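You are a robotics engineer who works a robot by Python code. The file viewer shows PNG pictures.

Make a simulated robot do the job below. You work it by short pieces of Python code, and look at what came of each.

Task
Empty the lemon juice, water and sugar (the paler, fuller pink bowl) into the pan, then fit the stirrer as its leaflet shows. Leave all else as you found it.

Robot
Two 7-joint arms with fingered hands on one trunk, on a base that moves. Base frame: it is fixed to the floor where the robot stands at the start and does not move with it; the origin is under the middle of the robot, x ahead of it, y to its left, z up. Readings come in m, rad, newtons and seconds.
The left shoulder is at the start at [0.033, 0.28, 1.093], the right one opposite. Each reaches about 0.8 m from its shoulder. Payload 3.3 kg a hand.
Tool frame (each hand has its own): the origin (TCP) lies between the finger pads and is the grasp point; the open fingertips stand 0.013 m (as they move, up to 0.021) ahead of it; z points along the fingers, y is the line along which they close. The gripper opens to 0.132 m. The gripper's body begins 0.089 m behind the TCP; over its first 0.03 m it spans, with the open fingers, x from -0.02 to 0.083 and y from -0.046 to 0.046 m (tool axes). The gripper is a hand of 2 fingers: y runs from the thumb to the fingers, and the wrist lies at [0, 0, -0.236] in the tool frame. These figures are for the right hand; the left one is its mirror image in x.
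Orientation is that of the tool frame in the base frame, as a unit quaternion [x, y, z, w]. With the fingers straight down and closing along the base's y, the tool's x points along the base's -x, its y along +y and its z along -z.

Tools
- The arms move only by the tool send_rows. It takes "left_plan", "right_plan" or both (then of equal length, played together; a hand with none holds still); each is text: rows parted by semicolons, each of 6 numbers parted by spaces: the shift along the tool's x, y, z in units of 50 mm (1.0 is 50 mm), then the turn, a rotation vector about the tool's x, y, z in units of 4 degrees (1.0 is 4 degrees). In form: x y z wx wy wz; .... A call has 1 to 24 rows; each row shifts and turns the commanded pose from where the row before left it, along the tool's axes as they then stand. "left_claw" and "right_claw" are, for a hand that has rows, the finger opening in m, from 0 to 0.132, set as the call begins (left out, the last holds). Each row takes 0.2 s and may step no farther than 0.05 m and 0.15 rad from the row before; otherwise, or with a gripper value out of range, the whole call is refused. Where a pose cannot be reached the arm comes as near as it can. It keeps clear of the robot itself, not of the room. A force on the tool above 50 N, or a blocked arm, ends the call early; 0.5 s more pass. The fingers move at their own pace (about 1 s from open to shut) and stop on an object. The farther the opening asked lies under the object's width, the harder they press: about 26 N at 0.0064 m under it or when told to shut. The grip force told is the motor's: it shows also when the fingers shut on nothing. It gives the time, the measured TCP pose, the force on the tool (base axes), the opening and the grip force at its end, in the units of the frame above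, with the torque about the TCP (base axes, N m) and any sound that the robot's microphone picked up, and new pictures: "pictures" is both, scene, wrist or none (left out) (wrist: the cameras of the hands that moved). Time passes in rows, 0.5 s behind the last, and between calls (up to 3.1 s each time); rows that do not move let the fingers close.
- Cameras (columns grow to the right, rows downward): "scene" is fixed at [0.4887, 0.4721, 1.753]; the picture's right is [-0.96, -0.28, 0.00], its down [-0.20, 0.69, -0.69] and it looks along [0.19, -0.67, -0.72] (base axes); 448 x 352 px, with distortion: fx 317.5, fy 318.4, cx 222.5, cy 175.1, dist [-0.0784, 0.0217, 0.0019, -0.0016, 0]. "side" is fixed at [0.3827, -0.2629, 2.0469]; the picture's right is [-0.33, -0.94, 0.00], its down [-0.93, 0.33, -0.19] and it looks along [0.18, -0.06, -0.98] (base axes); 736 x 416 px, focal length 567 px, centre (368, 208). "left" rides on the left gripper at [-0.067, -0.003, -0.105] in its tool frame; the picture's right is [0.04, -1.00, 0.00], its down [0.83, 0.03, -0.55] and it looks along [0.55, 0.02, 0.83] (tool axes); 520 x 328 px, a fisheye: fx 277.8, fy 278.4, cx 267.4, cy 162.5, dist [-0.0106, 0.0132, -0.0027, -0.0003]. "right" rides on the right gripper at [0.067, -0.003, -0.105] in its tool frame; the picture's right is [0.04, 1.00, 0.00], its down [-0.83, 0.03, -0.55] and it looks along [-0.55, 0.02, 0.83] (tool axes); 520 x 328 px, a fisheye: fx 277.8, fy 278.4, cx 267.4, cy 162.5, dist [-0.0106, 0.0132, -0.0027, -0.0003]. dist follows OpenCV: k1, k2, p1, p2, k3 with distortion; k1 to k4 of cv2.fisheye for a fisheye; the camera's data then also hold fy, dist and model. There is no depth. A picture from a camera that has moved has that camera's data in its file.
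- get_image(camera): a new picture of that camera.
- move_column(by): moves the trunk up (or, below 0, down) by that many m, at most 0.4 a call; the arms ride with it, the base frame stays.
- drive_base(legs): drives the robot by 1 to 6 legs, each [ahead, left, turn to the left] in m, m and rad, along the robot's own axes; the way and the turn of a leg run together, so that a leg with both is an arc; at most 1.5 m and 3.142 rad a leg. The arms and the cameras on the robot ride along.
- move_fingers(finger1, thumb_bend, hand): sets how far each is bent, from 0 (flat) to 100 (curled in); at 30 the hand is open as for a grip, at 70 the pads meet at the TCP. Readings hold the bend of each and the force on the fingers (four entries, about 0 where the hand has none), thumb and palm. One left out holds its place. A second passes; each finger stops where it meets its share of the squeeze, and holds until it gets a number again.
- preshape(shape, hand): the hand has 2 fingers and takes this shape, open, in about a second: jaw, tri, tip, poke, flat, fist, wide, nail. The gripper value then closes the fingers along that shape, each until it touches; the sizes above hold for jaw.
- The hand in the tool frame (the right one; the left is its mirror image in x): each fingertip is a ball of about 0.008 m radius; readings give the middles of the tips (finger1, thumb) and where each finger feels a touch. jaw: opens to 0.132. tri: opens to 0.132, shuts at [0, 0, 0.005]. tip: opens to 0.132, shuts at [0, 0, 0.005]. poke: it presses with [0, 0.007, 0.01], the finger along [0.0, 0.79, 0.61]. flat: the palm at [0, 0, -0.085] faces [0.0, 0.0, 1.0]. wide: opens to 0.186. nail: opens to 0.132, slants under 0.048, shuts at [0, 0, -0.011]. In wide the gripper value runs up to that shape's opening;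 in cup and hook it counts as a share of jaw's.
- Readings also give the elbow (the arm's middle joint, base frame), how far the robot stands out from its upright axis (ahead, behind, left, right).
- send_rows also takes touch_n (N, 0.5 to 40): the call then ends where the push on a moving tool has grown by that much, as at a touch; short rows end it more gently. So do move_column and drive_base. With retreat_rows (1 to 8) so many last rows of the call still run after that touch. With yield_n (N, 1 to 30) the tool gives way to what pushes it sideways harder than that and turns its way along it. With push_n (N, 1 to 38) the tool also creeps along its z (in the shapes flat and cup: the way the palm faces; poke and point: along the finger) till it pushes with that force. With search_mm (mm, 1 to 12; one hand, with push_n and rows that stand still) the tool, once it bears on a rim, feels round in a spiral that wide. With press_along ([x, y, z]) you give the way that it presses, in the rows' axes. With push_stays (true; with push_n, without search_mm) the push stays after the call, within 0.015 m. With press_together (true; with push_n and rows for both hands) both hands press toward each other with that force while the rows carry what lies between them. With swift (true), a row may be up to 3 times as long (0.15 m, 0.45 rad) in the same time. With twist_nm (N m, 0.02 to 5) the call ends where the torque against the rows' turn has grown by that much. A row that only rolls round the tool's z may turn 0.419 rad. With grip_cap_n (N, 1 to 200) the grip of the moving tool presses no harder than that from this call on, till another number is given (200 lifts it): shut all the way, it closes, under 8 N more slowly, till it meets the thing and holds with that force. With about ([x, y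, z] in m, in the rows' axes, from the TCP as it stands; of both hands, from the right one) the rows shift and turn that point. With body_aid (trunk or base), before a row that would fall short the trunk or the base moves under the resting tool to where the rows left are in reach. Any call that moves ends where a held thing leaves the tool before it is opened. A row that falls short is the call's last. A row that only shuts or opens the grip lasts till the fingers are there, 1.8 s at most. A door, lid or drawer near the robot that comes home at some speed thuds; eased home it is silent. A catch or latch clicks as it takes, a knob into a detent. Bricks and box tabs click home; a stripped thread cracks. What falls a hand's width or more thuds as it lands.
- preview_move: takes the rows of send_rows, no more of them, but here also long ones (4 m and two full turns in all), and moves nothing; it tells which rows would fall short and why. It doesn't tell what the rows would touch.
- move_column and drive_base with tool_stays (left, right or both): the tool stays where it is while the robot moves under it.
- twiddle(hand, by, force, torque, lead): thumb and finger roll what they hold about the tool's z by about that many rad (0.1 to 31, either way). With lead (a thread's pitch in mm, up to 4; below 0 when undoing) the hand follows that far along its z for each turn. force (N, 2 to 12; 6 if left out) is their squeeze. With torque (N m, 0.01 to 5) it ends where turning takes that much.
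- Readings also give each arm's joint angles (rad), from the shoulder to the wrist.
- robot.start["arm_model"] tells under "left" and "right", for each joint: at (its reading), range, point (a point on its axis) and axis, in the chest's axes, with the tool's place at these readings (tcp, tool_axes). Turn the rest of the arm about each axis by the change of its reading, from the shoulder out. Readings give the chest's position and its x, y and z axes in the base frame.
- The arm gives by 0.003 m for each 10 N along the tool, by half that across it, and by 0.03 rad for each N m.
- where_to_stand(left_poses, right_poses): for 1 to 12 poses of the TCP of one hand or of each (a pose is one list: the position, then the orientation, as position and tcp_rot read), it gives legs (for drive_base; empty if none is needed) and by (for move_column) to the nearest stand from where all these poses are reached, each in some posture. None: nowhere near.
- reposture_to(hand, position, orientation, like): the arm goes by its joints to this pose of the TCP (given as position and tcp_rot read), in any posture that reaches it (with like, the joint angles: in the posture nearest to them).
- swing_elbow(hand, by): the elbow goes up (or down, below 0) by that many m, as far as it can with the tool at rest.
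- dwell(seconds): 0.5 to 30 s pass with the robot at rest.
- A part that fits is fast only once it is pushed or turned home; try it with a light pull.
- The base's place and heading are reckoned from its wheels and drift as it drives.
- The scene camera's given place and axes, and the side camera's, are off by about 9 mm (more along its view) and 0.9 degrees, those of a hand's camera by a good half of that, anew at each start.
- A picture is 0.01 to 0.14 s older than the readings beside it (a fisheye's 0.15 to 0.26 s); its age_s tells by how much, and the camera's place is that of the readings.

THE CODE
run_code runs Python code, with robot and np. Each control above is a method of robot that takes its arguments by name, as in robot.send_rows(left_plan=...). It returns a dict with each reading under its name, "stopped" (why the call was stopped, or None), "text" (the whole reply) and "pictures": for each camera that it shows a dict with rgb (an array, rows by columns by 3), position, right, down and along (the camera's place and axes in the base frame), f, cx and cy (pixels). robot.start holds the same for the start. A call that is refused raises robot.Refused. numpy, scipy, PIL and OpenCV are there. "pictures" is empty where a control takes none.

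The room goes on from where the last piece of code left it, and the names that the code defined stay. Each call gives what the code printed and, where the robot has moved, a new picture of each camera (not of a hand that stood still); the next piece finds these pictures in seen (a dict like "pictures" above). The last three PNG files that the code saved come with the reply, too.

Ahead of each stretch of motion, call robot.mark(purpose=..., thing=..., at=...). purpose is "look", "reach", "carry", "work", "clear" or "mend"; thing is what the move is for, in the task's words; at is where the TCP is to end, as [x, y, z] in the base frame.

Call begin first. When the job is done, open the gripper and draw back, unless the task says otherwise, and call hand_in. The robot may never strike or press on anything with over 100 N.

Request:
begin()

```text
The code runs in /workdir/runs/start0.
clock: 0.0
left_position: [0.2804, -0.0476, 1.1029]
left_tcp_rot: [0.0, 1.0, 0.001, 0.0]
left_wrist_force: [-0.5, -0.2, -0.5]
left_wrist_torque: [0.01, 0.0, -0.03]
left_gripper_width: 0.1319
left_grip_force: 0.1
left_shape: jaw
left_bend: [30.0, 30.0]
left_finger forces: [0.1, 0.0, 0.1, 0.0, 0.1, 0.0]
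left_fingertips: [[0.0003, 0.0739, 0.0047], [0.0006, -0.0747, 0.0051]]
left_joint angles: [2.939, -0.312, -2.128, 1.3, -0.461, 1.422, -0.986]
left_elbow: [0.1187, 0.1671, 1.3471]
right_position: [0.1458, -0.6172, 1.0045]
right_tcp_rot: [-0.001, 1.0, 0.001, -0.001]
right_wrist_force: [0.9, 0.3, -0.2]
right_wrist_torque: [-0.02, 0.0, 0.0]
right_gripper_width: 0.1319
right_grip_force: 0.0
right_shape: jaw
right_bend: [30.0, 30.0]
right_finger forces: [0.0, 0.0, 0.0, 0.0, 0.0, 0.1]
right_fingertips: [[-0.0003, 0.0743, 0.0047], [0.0001, -0.0738, 0.0043]]
right_joint angles: [0.412, 2.505, -0.658, 1.74, -1.274, 0.82, -0.182]
right_elbow: [-0.0213, -0.4671, 1.3105]
trunk travel left (down, up): [-0.375, 0.386]
robot x, y, heading: [0.0002, 0.0001, -0.003]
stands out: [0.371, 0.28, 0.343, 0.701]
chest position: [0.0147, -0.0035, 1.0934]
chest axes: [[0.9979, 0.0002, -0.0653], [0.0, 1.0, 0.0027], [0.0653, -0.0027, 0.9979]]
at 0 s; pictures: scene, right, left, side
```

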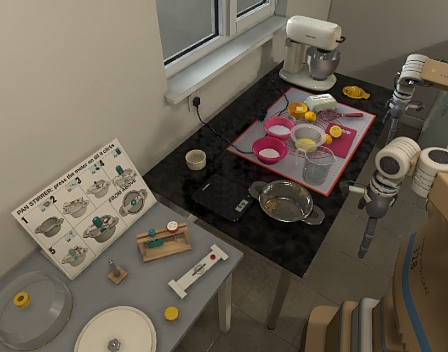

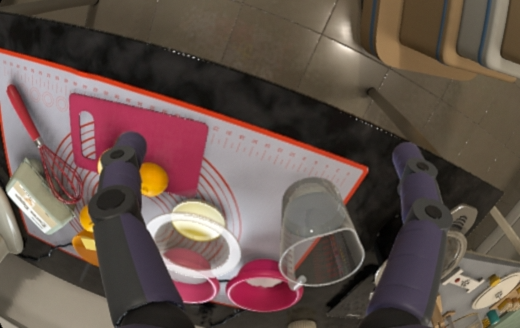

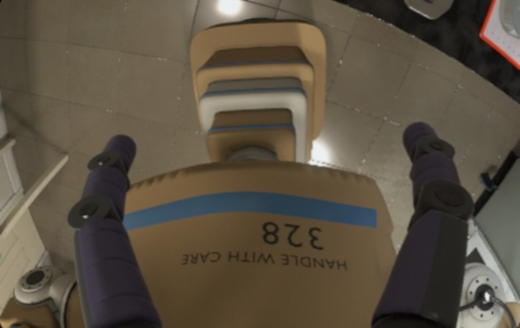

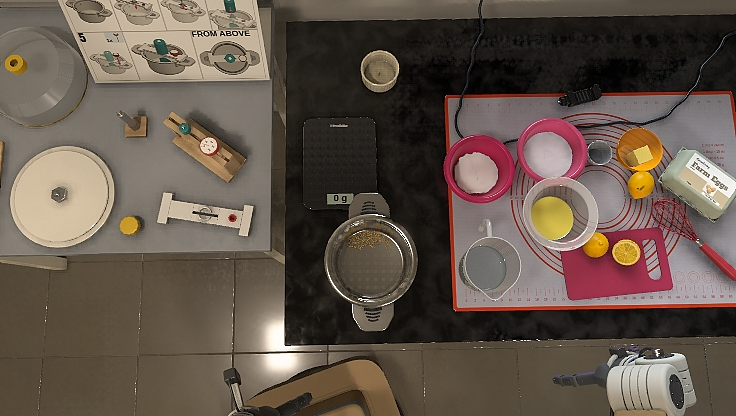

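```python
from PIL import Image
import cv2, os
print(robot.start.keys())
P=robot.start['pictures']
for k,v in P.items():
    print(k,{a:(b if a!='rgb' else b.shape) for a,b in v.items()})
def save(img,name,box=None,s=3):
    if isinstance(img,dict): img=img['rgb']
    if box is not None:
        img=img[box[1]:box[3],box[0]:box[2]]
    im=cv2.resize(img,None,fx=s,fy=s,interpolation=cv2.INTER_CUBIC)
    Image.fromarray(im).save(name)
save(P['scene'],'a.png',(0,130,250,352),5)
save(P['side'],'b.png',(0,0,300,270),4)
save(P['side'],'c.png',(290,70,736,350),3)
print(robot.start['arm_model'])
print(os.listdir('.'))
```

```text
dict_keys(['stopped', 'text', 'clock', 'left_position', 'left_tcp_rot', 'left_wrist_force', 'left_wrist_torque', 'left_gripper_width', 'left_grip_force', 'left_shape', 'left_bend', 'left_finger forces', 'left_fingertips', 'left_joint angles', 'left_elbow', 'right_position', 'right_tcp_rot', 'right_wrist_force', 'right_wrist_torque', 'right_gripper_width', 'right_grip_force', 'right_shape', 'right_bend', 'right_finger forces', 'right_fingertips', 'right_joint angles', 'right_elbow', 'trunk travel left (down, up)', 'robot x, y, heading', 'stands out', 'chest position', 'chest axes', 'pictures', 'arm_model'])
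scene {'position': array([0.4887, 0.4721, 1.753 ]), 'right': array([-0.9614, -0.2753,  0.    ]), 'down': array([-0.1983,  0.6924, -0.6937]), 'along': array([ 0.191 , -0.6669, -0.7203]), 'f': 317.5, 'cx': 222.5, 'cy': 175.1, 'fy': 318.4, 'dist': array([-0.0784,  0.0217,  0.0019, -0.0016,  0.    ]), 'model': 'radial', 'age_s': 0.096, 'rgb': (352, 448, 3)}
right {'position': array([ 0.0785, -0.6182,  1.1107]), 'right': array([-0.0394,  0.9993,  0.0016]), 'down': array([0.8335, 0.0319, 0.5514]), 'along': array([ 0.5509,  0.023 , -0.8342]), 'f': 277.8, 'cx': 267.4, 'cy': 162.5, 'fy': 278.4, 'dist': array([-0.0106,  0.0132, -0.0027, -0.0003]), 'model': 'fisheye', 'age_s': 0.159, 'rgb': (328, 520, 3)}
left {'position': array([ 0.348 , -0.0497,  1.208 ]), 'right': array([-0.0415, -0.9991, -0.0036]), 'down': array([-0.8324,  0.0326,  0.5532]), 'along': array([-0.5526,  0.0259, -0.8331]), 'f': 277.8, 'cx': 267.4, 'cy': 162.5, 'fy': 278.4, 'dist': array([-0.0106,  0.0132, -0.0027, -0.0003]), 'model': 'fisheye', 'age_s': 0.189, 'rgb': (328, 520, 3)}
side {'position': array([ 0.3827, -0.2629,  2.0469]), 'right': array([-0.3348, -0.9423,  0.    ]), 'down': array([-0.9258,  0.329 , -0.1861]), 'along': array([ 0.1754, -0.0623, -0.9825]), 'f': 567.4, 'cx': 368.0, 'cy': 208.0, 'age_s': 0.116, 'rgb': (416, 736, 3)}
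{'left': {'at': [2.93983, -0.31189, -2.12825, 1.30114, -0.46042, 1.42175, -0.98541], 'range': [[-1.15192, 2.96706], [-0.40143, 2.56563], [-2.56563, 2.56563], [0.03491, 2.51327], [-1.46608, 1.46608], [-2.00713, 2.00713], [-3.00197, 3.00197]], 'point': [[0.018, 0.2172, 0.0002], [0.018, 0.2832, 0.0001], [0.0345, 0.2566, 0.0816], [0.0863, 0.1717, 0.2618], [0.1869, -0.0009, 0.2709], [0.2458, -0.0396, 0.2645], [0.2495, -0.0399, 0.2096]], 'axis': [[-0.0002, -1.0, 0.0027], [-0.9801, 0.0007, 0.1986], [-0.189, 0.3043, -0.9337], [0.864, 0.5034, -0.0108], [-0.0578, 0.0778, -0.9953], [0.5519, 0.8333, 0.0331], [-0.0664, 0.0044, 0.9978]], 'slides': [False, False, False, False, False, False, False], 'tcp': [0.2615, -0.0407, 0.0287], 'tool_axes': [[-0.9978, 0.0004, -0.0664], [0.0006, 1.0, -0.0044], [0.0664, -0.0044, -0.9978]]}, 'right': {'at': [0.41155, 2.50455, -0.65816, 1.74009, -1.27339, 0.82065, -0.18204], 'range': [[-1.15192, 2.96706], [-0.40143, 2.56563], [-2.56563, 2.56563], [0.03491, 2.51327], [-1.46608, 1.46608], [-2.00713, 2.00713], [-3.00197, 3.00197]], 'point': [[0.0179, -0.2112, 0.0014], [0.0179, -0.2772, 0.0016], [-0.0103, -0.329, 0.066], [-0.0515, -0.4638, 0.216], [0.1244, -0.5589, 0.2092], [0.1182, -0.61, 0.1607], [0.1218, -0.6103, 0.1058]], 'axis': [[-0.0002, -1.0, 0.0027], [-0.9158, -0.0009, -0.4016], [-0.323, -0.5928, 0.7377], [0.3712, 0.6377, 0.6749], [-0.1717, -0.6672, 0.7248], [0.9813, -0.1811, 0.0657], [0.066, -0.0044, -0.9978]], 'slides': [False, False, False, False, False, False, False], 'tcp': [0.1338, -0.6111, -0.0752], 'tool_axes': [[-0.9978, 0.0001, -0.066], [0.0004, 1.0, -0.0044], [0.066, -0.0044, -0.9978]]}}
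['now.json', '.link', '.new', 'a.png', '.mark', 'c.png', '.shown', 'printed.txt', 'pics', 'b.png']
at 0 s; pictures: a.png, b.png, c.png
```

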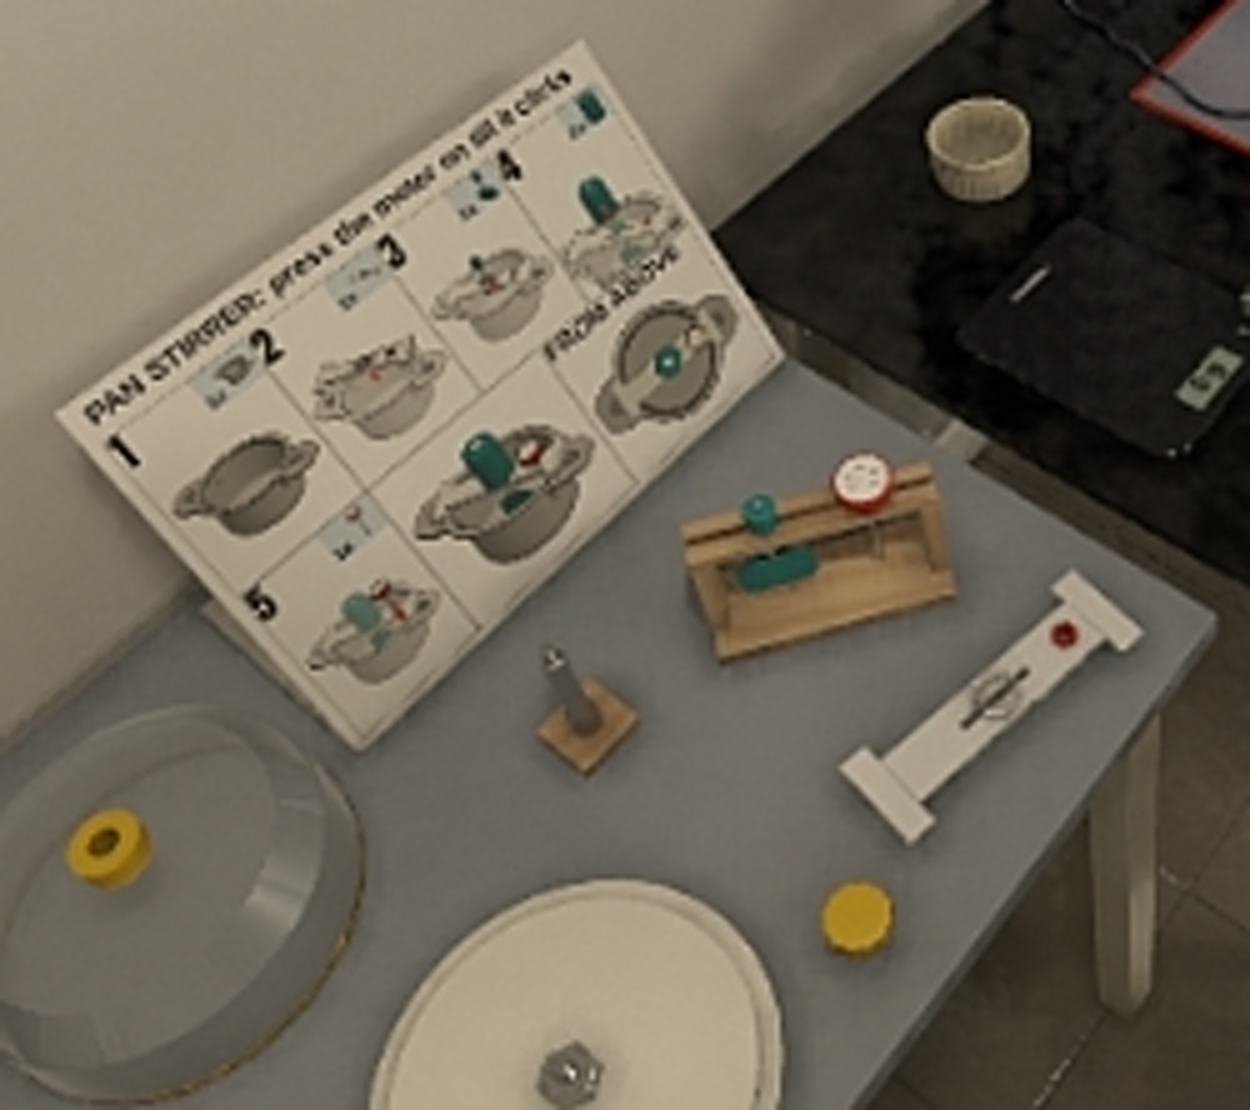

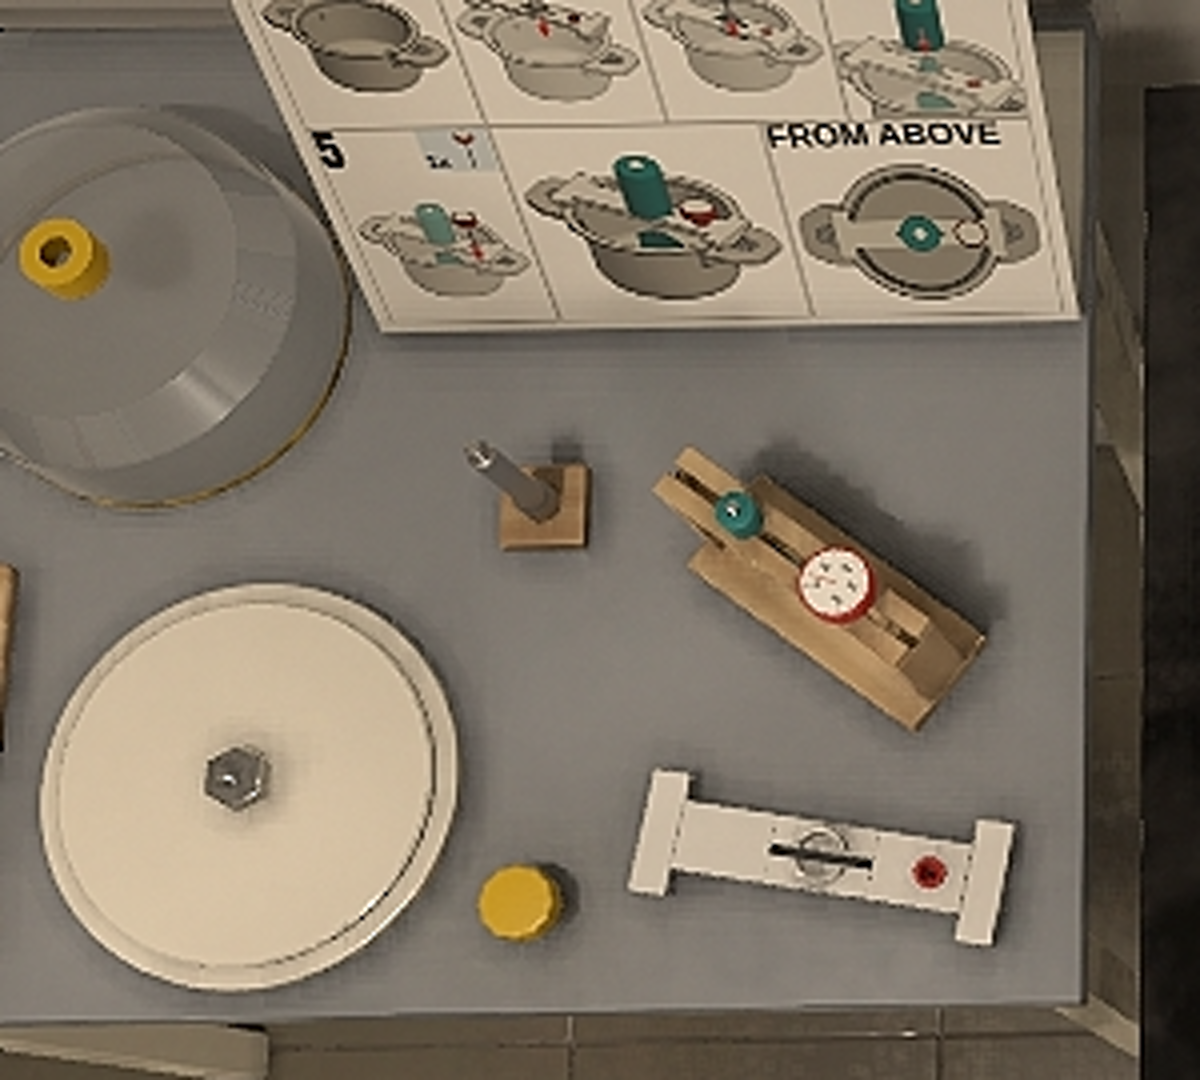

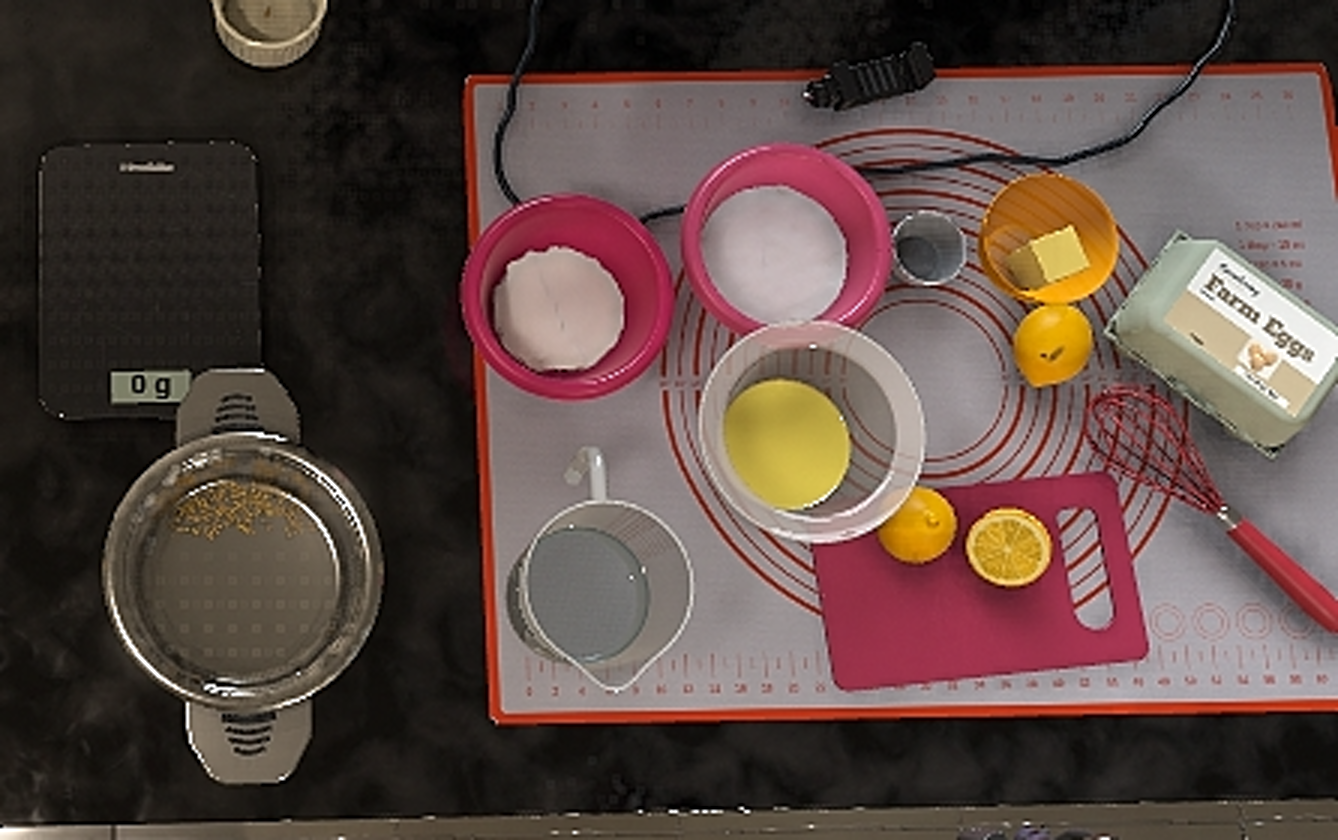

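```python
save(P['scene'],'a.png',None,3)
save(P['right'],'b.png',None,3)
save(P['side'],'c.png',None,2)
print(os.listdir('pics'))
```

```text
['001_scene.png', '001_right.png', '000_scene.png', '000_left.json', '001_right.json', '000_left.png', '000_scene.json', '001_side.png', '001_side.json', '000_right.png', '001_left.png', '001_left.json', '000_side.json', '001_scene.json', '000_right.json', '000_side.png']
at 0 s; pictures: a.png, b.png, c.png
```

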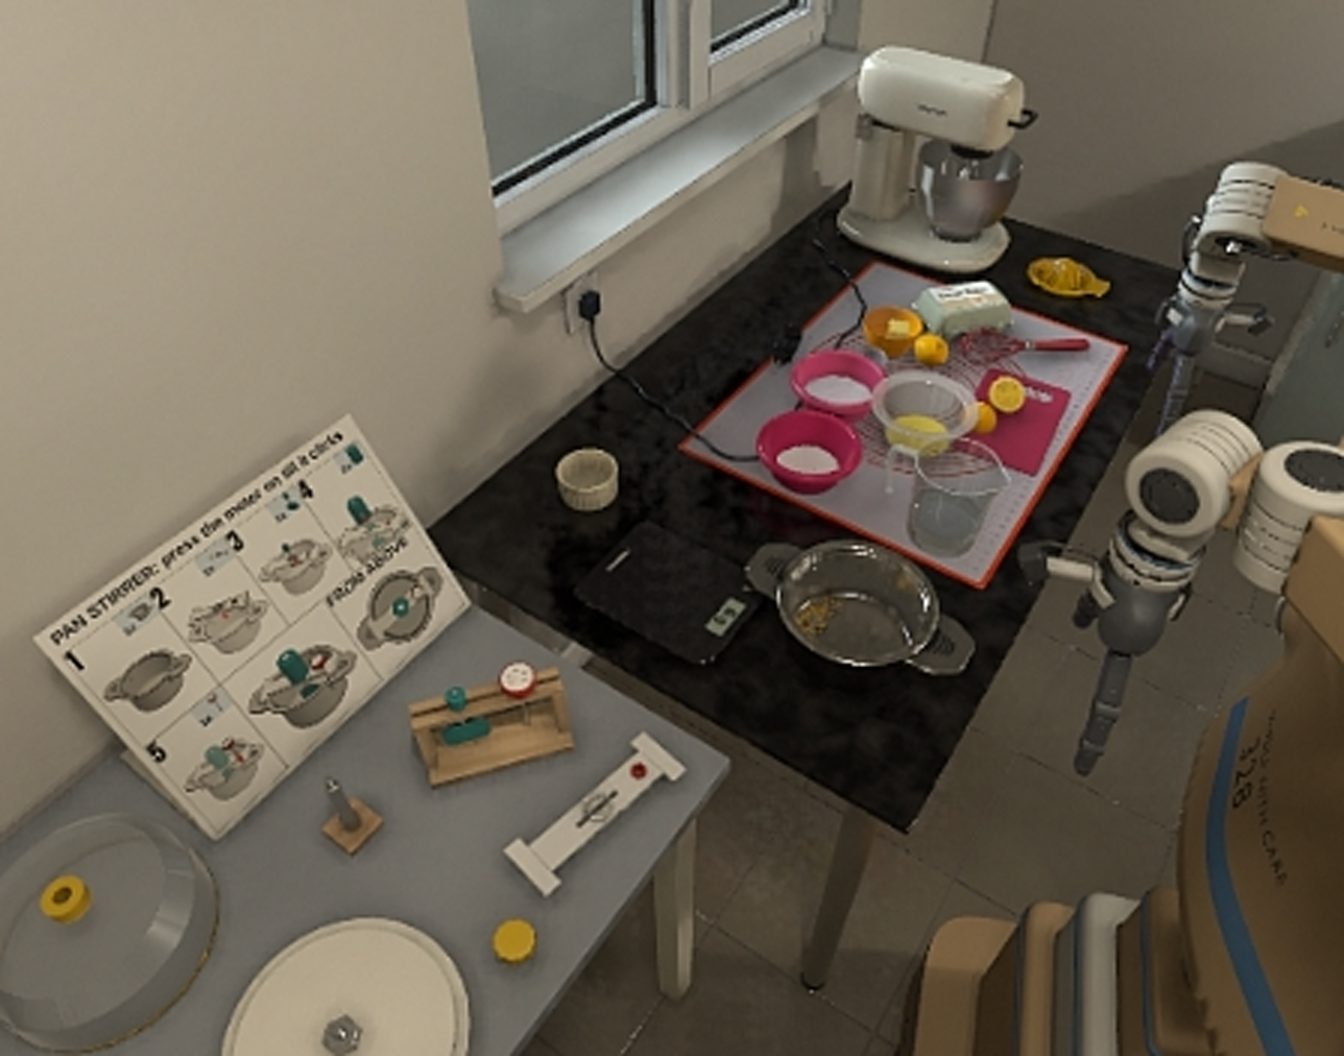

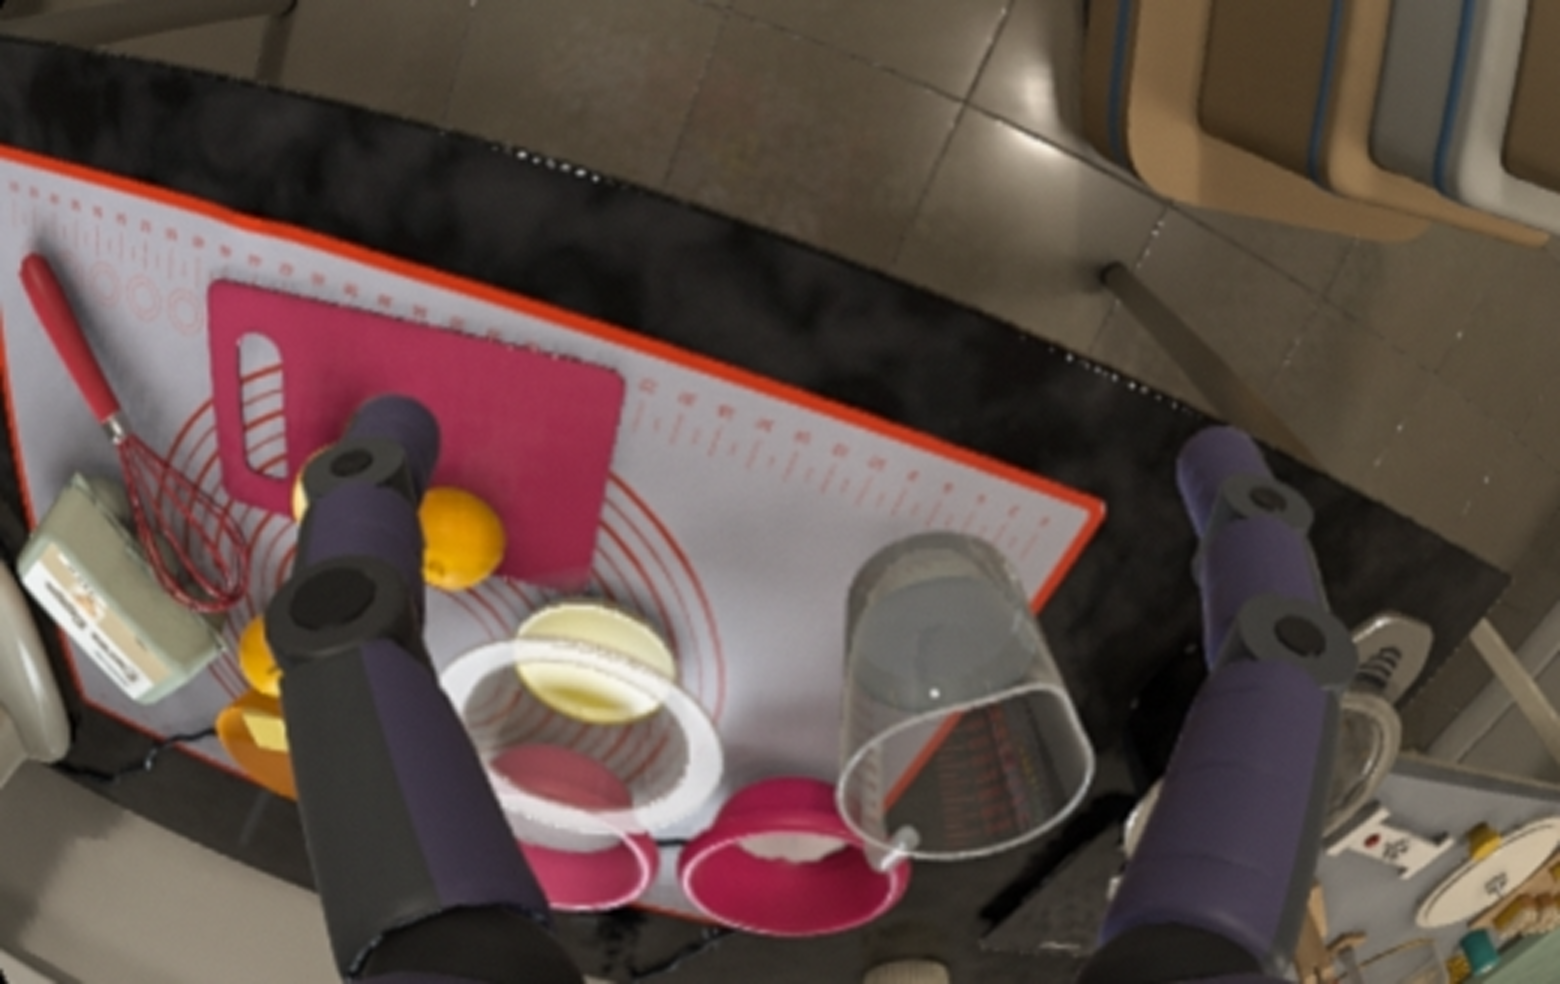

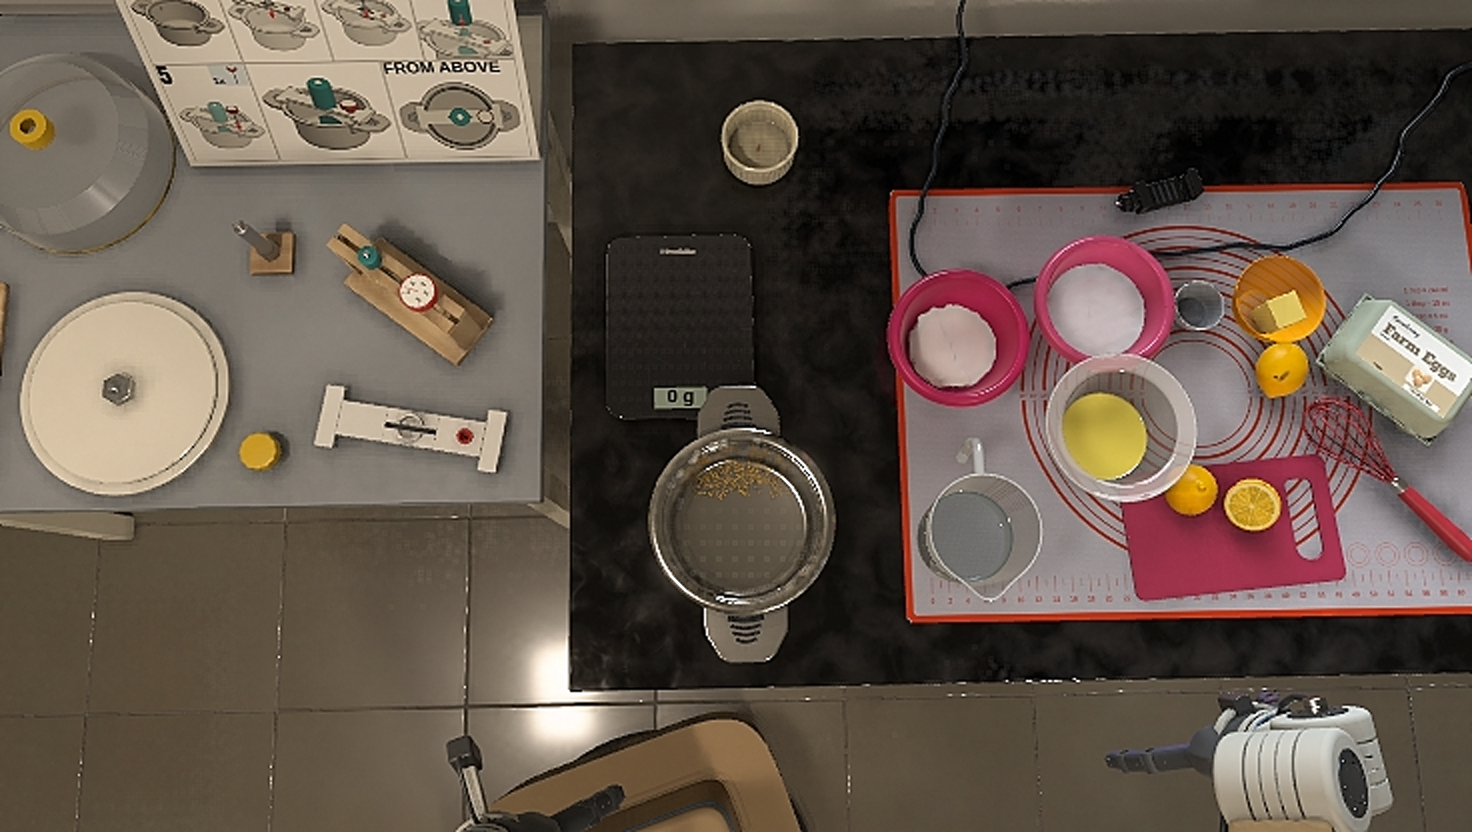

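```python
from scipy.spatial.transform import Rotation as Rot
from scipy.optimize import least_squares
np.set_printoptions(precision=4,suppress=True,linewidth=160)
def camR(c): 
    M=np.array([c['right'],c['down'],c['along']]); U,S,Vt=np.linalg.svd(M); return U@Vt
def proj(c,X):
    X=np.atleast_2d(np.array(X,float)); p=(X-c['position'])@camR(c).T
    m=c.get('model'); fx=c['f']; fy=c.get('fy',fx)
    if m=='fisheye':
        r=np.hypot(p[:,0],p[:,1]); th=np.arctan2(r,p[:,2]); k=c['dist']
        td=th*(1+k[0]*th**2+k[1]*th**4+k[2]*th**6+k[3]*th**8)
        x=p[:,0]/np.maximum(r,1e-12)*td; y=p[:,1]/np.maximum(r,1e-12)*td
    else:
        x=p[:,0]/p[:,2]; y=p[:,1]/p[:,2]
        if m=='radial':
            k1,k2,p1,p2,k3=c['dist']; r2=x*x+y*y; g=1+k1*r2+k2*r2**2+k3*r2**3
            x,y=x*g+2*p1*x*y+p2*(r2+2*x*x), y*g+p1*(r2+2*y*y)+2*p2*x*y
    return np.stack([fx*x+c['cx'],fy*y+c['cy']],1)
def ray(c,uv):
    fx=c['f']; fy=c.get('fy',fx); x=(uv[0]-c['cx'])/fx; y=(uv[1]-c['cy'])/fy; m=c.get('model')
    if m=='fisheye':
        td=np.hypot(x,y); th=td; k=c['dist']
        for i in range(20): th=td/(1+k[0]*th**2+k[1]*th**4+k[2]*th**6+k[3]*th**8)
        d=np.array([x/max(td,1e-12)*np.sin(th),y/max(td,1e-12)*np.sin(th),np.cos(th)])
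    else:
        if m=='radial':
            k1,k2,p1,p2,k3=c['dist']; x0,y0=x,y
            for i in range(30):
                r2=x*x+y*y; g=1+k1*r2+k2*r2**2+k3*r2**3
                x,y=(x0-(2*p1*x*y+p2*(r2+2*x*x)))/g,(y0-(p1*(r2+2*y*y)+2*p2*x*y))/g
        d=np.array([x,y,1.]); d/=np.linalg.norm(d)
    return d@camR(c)
def onz(c,uv,z):
    d=ray(c,uv); return c['position']+d*(z-c['position'][2])/d[2]
def tri(*obs):
    A=np.zeros((3,3));b=np.zeros(3)
    for c,uv in obs:
        d=ray(c,uv); M=np.eye(3)-np.outer(d,d); A+=M; b+=M@c['position']
    X=np.linalg.solve(A,b)
    return X,[np.round(proj(c,X)[0]-uv,1) for c,uv in obs]
def up(uv,s,o=(0,0)): return np.array([(uv[0]+.5)/s-.5+o[0],(uv[1]+.5)/s-.5+o[1]])
sc,sd,rc,lc=P['scene'],P['side'],P['right'],P['left']
pts={'matNL':[(sc,up((986,587),3)),(sd,up((909,622),2)),(rc,up((1105,507),3))],
'matFL':[(sc,up((679,445),3)),(sd,up((890,191),2))],
'matFR':[(sc,up((872,262),3)),(sd,up((1463,183),2))],
'tabNL':[(sc,up((908,832),3)),(sd,up((570,690),2)),(rc,up((1510,577),3))],
'greyNR':[(sc,up((730,760),3)),(sd,up((542,499),2))],
'redhole':[(sc,up((1064,635),5,(0,130))),(sd,up((930,872),4))],
'dial':[(sc,up((862,478),5,(0,130))),(sd,up((835,583),4))],
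'padtop':[(sc,up((759,505),5,(0,130))),(sd,up((734,511),4))],
'yknob':[(sc,up((857,915),5,(0,130))),(sd,up((516,903),4))],
'halflemon':[(sc,up((1007,392),3)),(sd,up((1253,504),2))],
'spout':[(sc,up((1011,483),3)),(sd,up((989,600),2)),(rc,up((1058,688),3))],
}
for k,v in pts.items(): print(k,*tri(*v))
save(P['right'],'a.png',(400,220,520,328),9)
save(P['scene'],'b.png',(230,90,350,230),9)
save(P['side'],'c.png',(430,100,640,320),6)
```

```text
matNL [ 0.314  -0.4478  0.7671] [array([-3.2, -0.2]), array([2.8, 6. ]), array([0.5, 1.6])]
matFL [ 0.7904 -0.6026  0.7824] [array([-2.3, -1.1]), array([1.3, 4.8])]
matFR [ 0.5737 -1.2484  0.7734] [array([-2.1, -0.9]), array([1.2, 5.5])]
tabNL [ 0.3737 -0.0679  0.7575] [array([-2.8, -0.6]), array([1.4, 4.7]), array([-0. ,  0.8])]
greyNR [ 0.5869 -0.1031  0.7608] [array([-2.4, -1.1]), array([0.9, 4. ])]
redhole [ 0.6809 -0.0465  0.7859] [array([-2.2, -1. ]), array([1. , 3.6])]
dial [ 0.8215 -0.0633  0.8913] [array([-2., -1.]), array([1.2, 3.3])]
padtop [ 0.8775 -0.0244  0.892 ] [array([-2., -1.]), array([1.3, 3.2])]
yknob [0.7403 0.1736 0.797 ] [array([-2. , -0.9]), array([0.9, 2.9])]
halflemon [ 0.3099 -0.8359  0.8155] [array([-2.7, -0.8]), array([1.5, 6. ])]
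spout [ 0.3136 -0.511   0.9001] [array([-2.7,  0.7]), array([2.8, 6.6]), array([-1.6,  4.8])]
at 0 s; pictures: a.png, b.png, c.png
```

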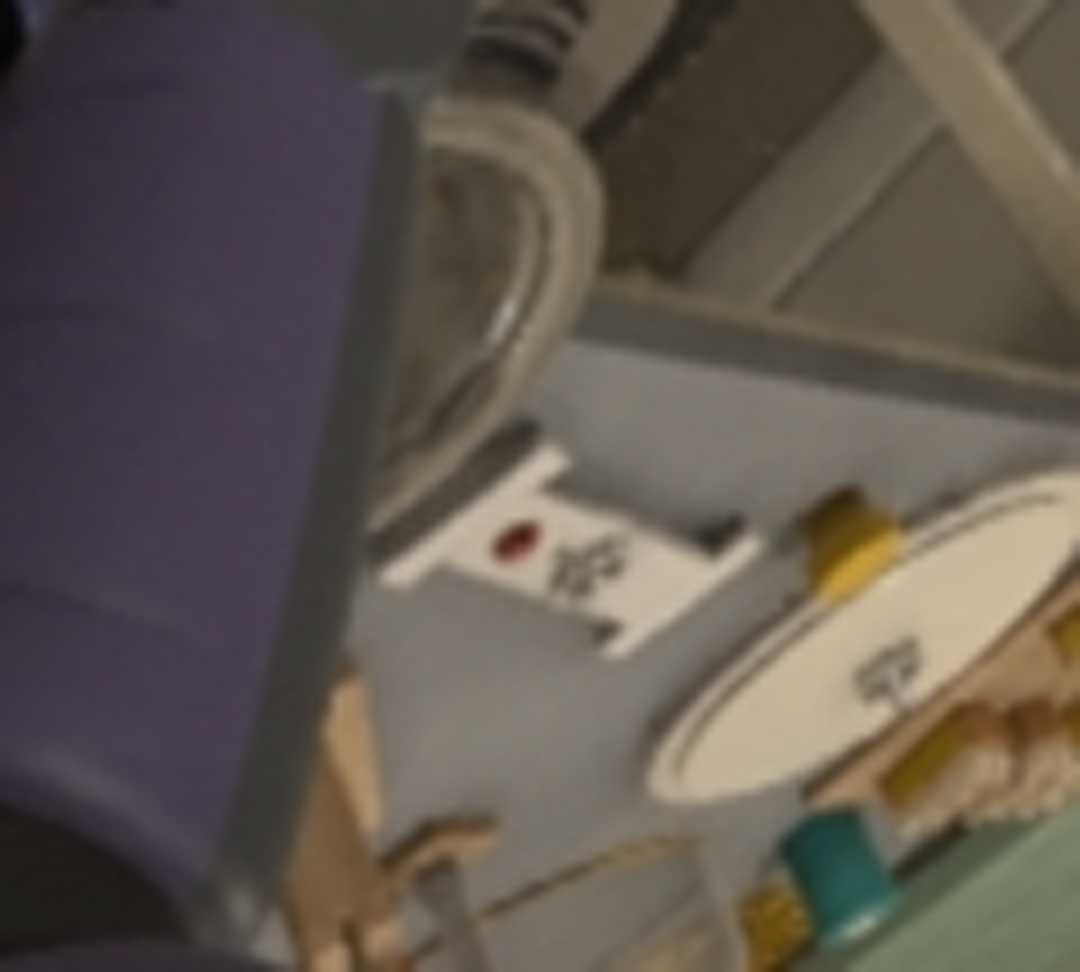

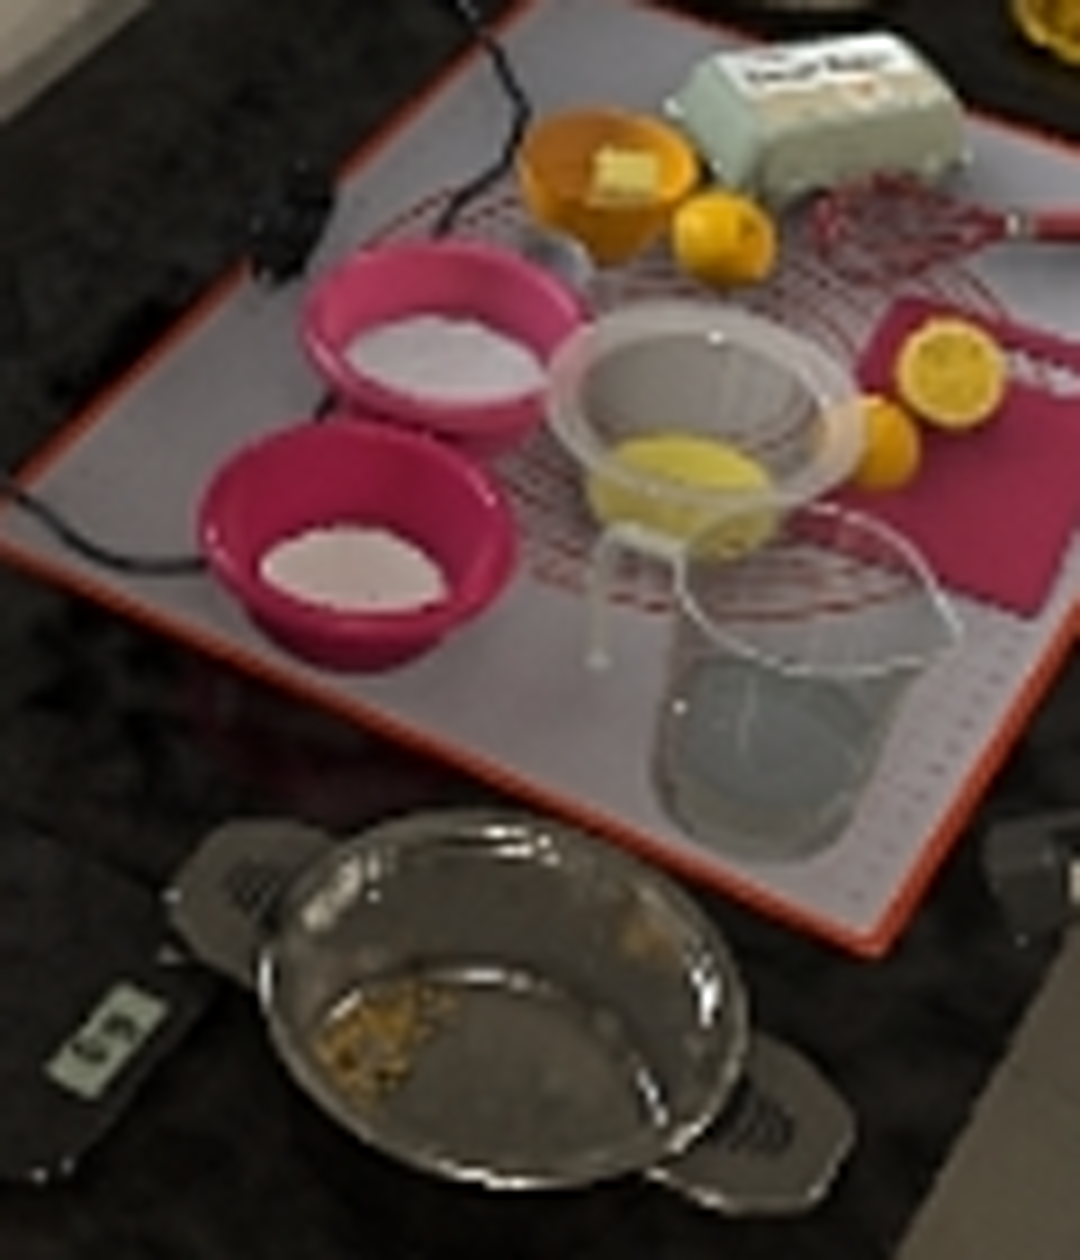

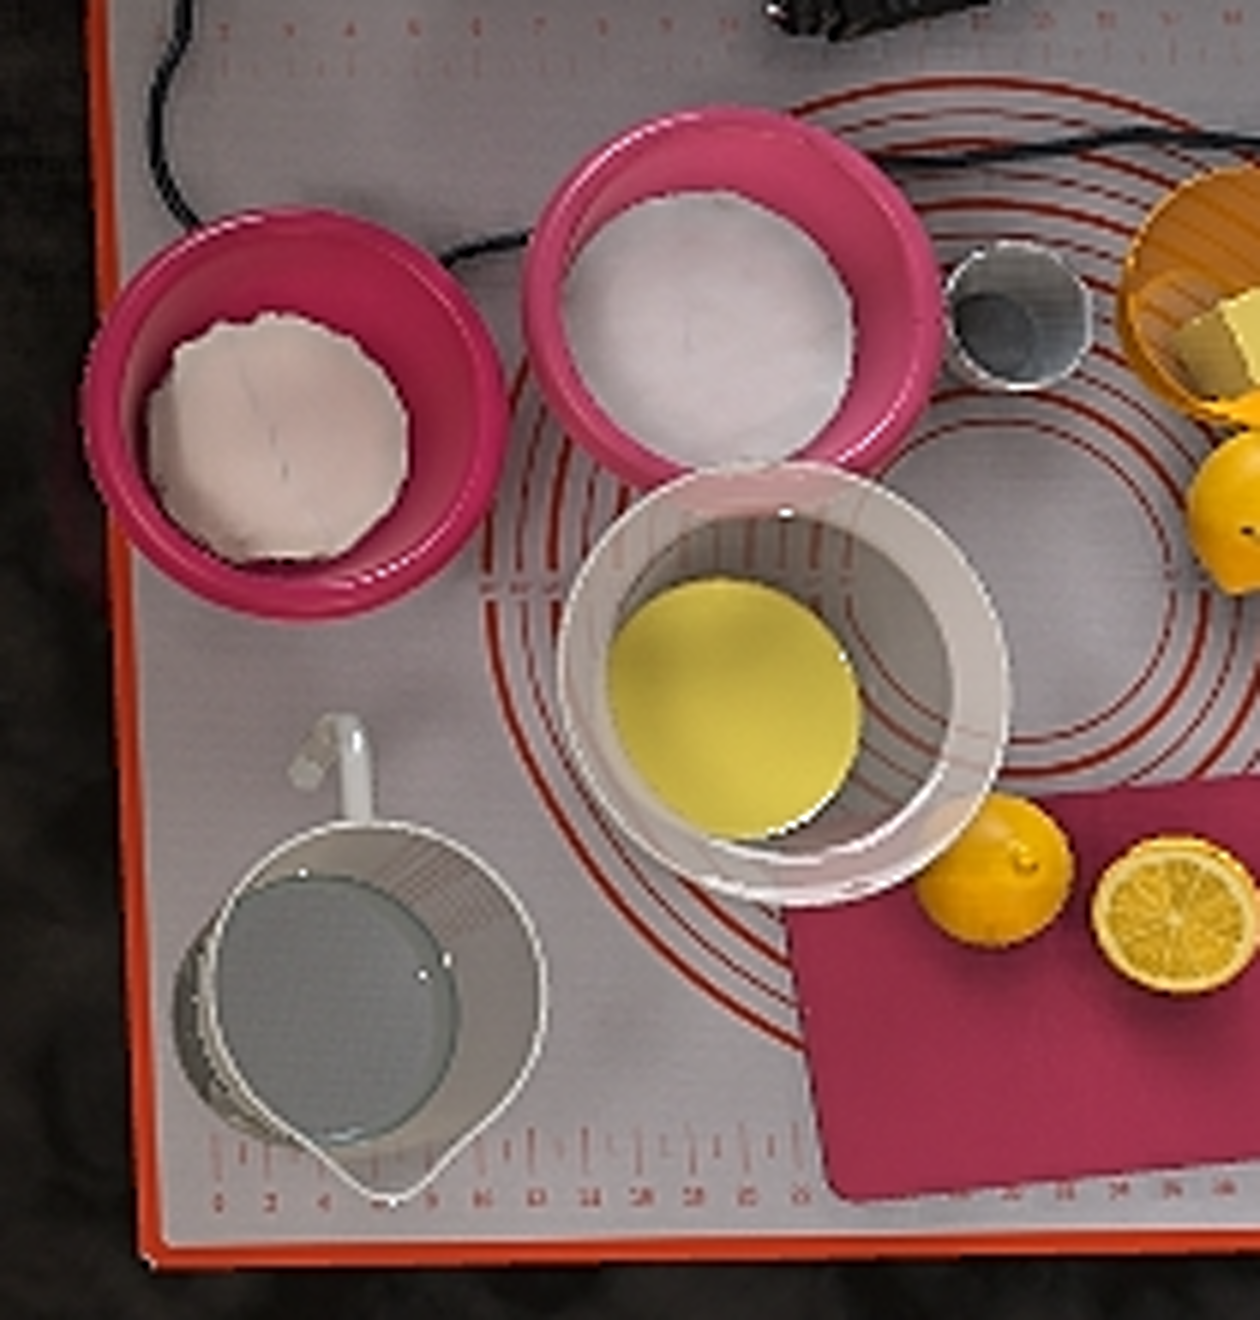

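```python
def crops(items,name,r=12,s=10,cols=5):
    tiles=[]
    for lab,c,uv in items:
        im=c['rgb']; x0=int(round(uv[0]))-r; y0=int(round(uv[1]))-r
        pad=cv2.copyMakeBorder(im,60,60,60,60,cv2.BORDER_CONSTANT)
        t=pad[y0+60:y0+60+2*r+1,x0+60:x0+60+2*r+1]
        t=cv2.resize(t,None,fx=s,fy=s,interpolation=cv2.INTER_CUBIC).copy()
        t=(255*(t/255.)**0.75).astype(np.uint8)
        px=int((uv[0]-x0+.5)*s); py=int((uv[1]-y0+.5)*s)
        cv2.drawMarker(t,(px,py),(0,255,0),cv2.MARKER_CROSS,12,1)
        cv2.putText(t,lab,(3,14),cv2.FONT_HERSHEY_SIMPLEX,0.45,(0,255,255),1)
        tiles.append(t)
    while len(tiles)%cols: tiles.append(np.zeros_like(tiles[0]))
    Image.fromarray(np.vstack([np.hstack(tiles[i:i+cols]) for i in range(0,len(tiles),cols)])).save(name)
def pose(r,h): return np.array(r[h+'_position']),Rot.from_quat(r[h+'_tcp_rot']).as_matrix()
S0=robot.start
tips={}
for h in ['left','right']:
    p,R=pose(S0,h)
    for i in range(2): tips[h+str(i)]=p+R@np.array(S0[h+'_fingertips'][i])
print(tips)
it=[]
for k,X in tips.items():
    for n,c in [('sc',sc),('sd',sd),(k[:-1],P[k[:-1]])]:
        uv=proj(c,X)[0]; print(k,n,uv)
        if 0<uv[0]<c['rgb'].shape[1] and 0<uv[1]<c['rgb'].shape[0]: it.append((k+n,c,uv))
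crops(it,'a.png',r=20,s=7,cols=4)
it=[]
for k,v in pts.items():
    for c,uv in v: it.append((k,c,uv))
crops(it,'b.png',r=10,s=10,cols=6)
```

```text
{'left0': array([0.2801, 0.0263, 1.0983]), 'left1': array([ 0.2798, -0.1223,  1.0977]), 'right0': array([ 0.1459, -0.5429,  0.9999]), 'right1': array([ 0.1458, -0.691 ,  1.0001])}
left0 sc [360.4159 255.2638]
left0 sd [217.1836 440.2103]
left0 left [126.7261 159.2832]
left1 sc [359.816  207.1613]
left1 sd [306.5986 407.3099]
left1 left [415.7002 149.4751]
right0 sc [386.0918 144.9524]
right0 sd [561.797  389.8384]
right0 right [407.1614 157.7694]
right1 sc [383.1547 121.9128]
right1 sd [638.1885 360.9762]
right1 right [119.419 148.358]
at 0 s; pictures: a.png, b.png
```

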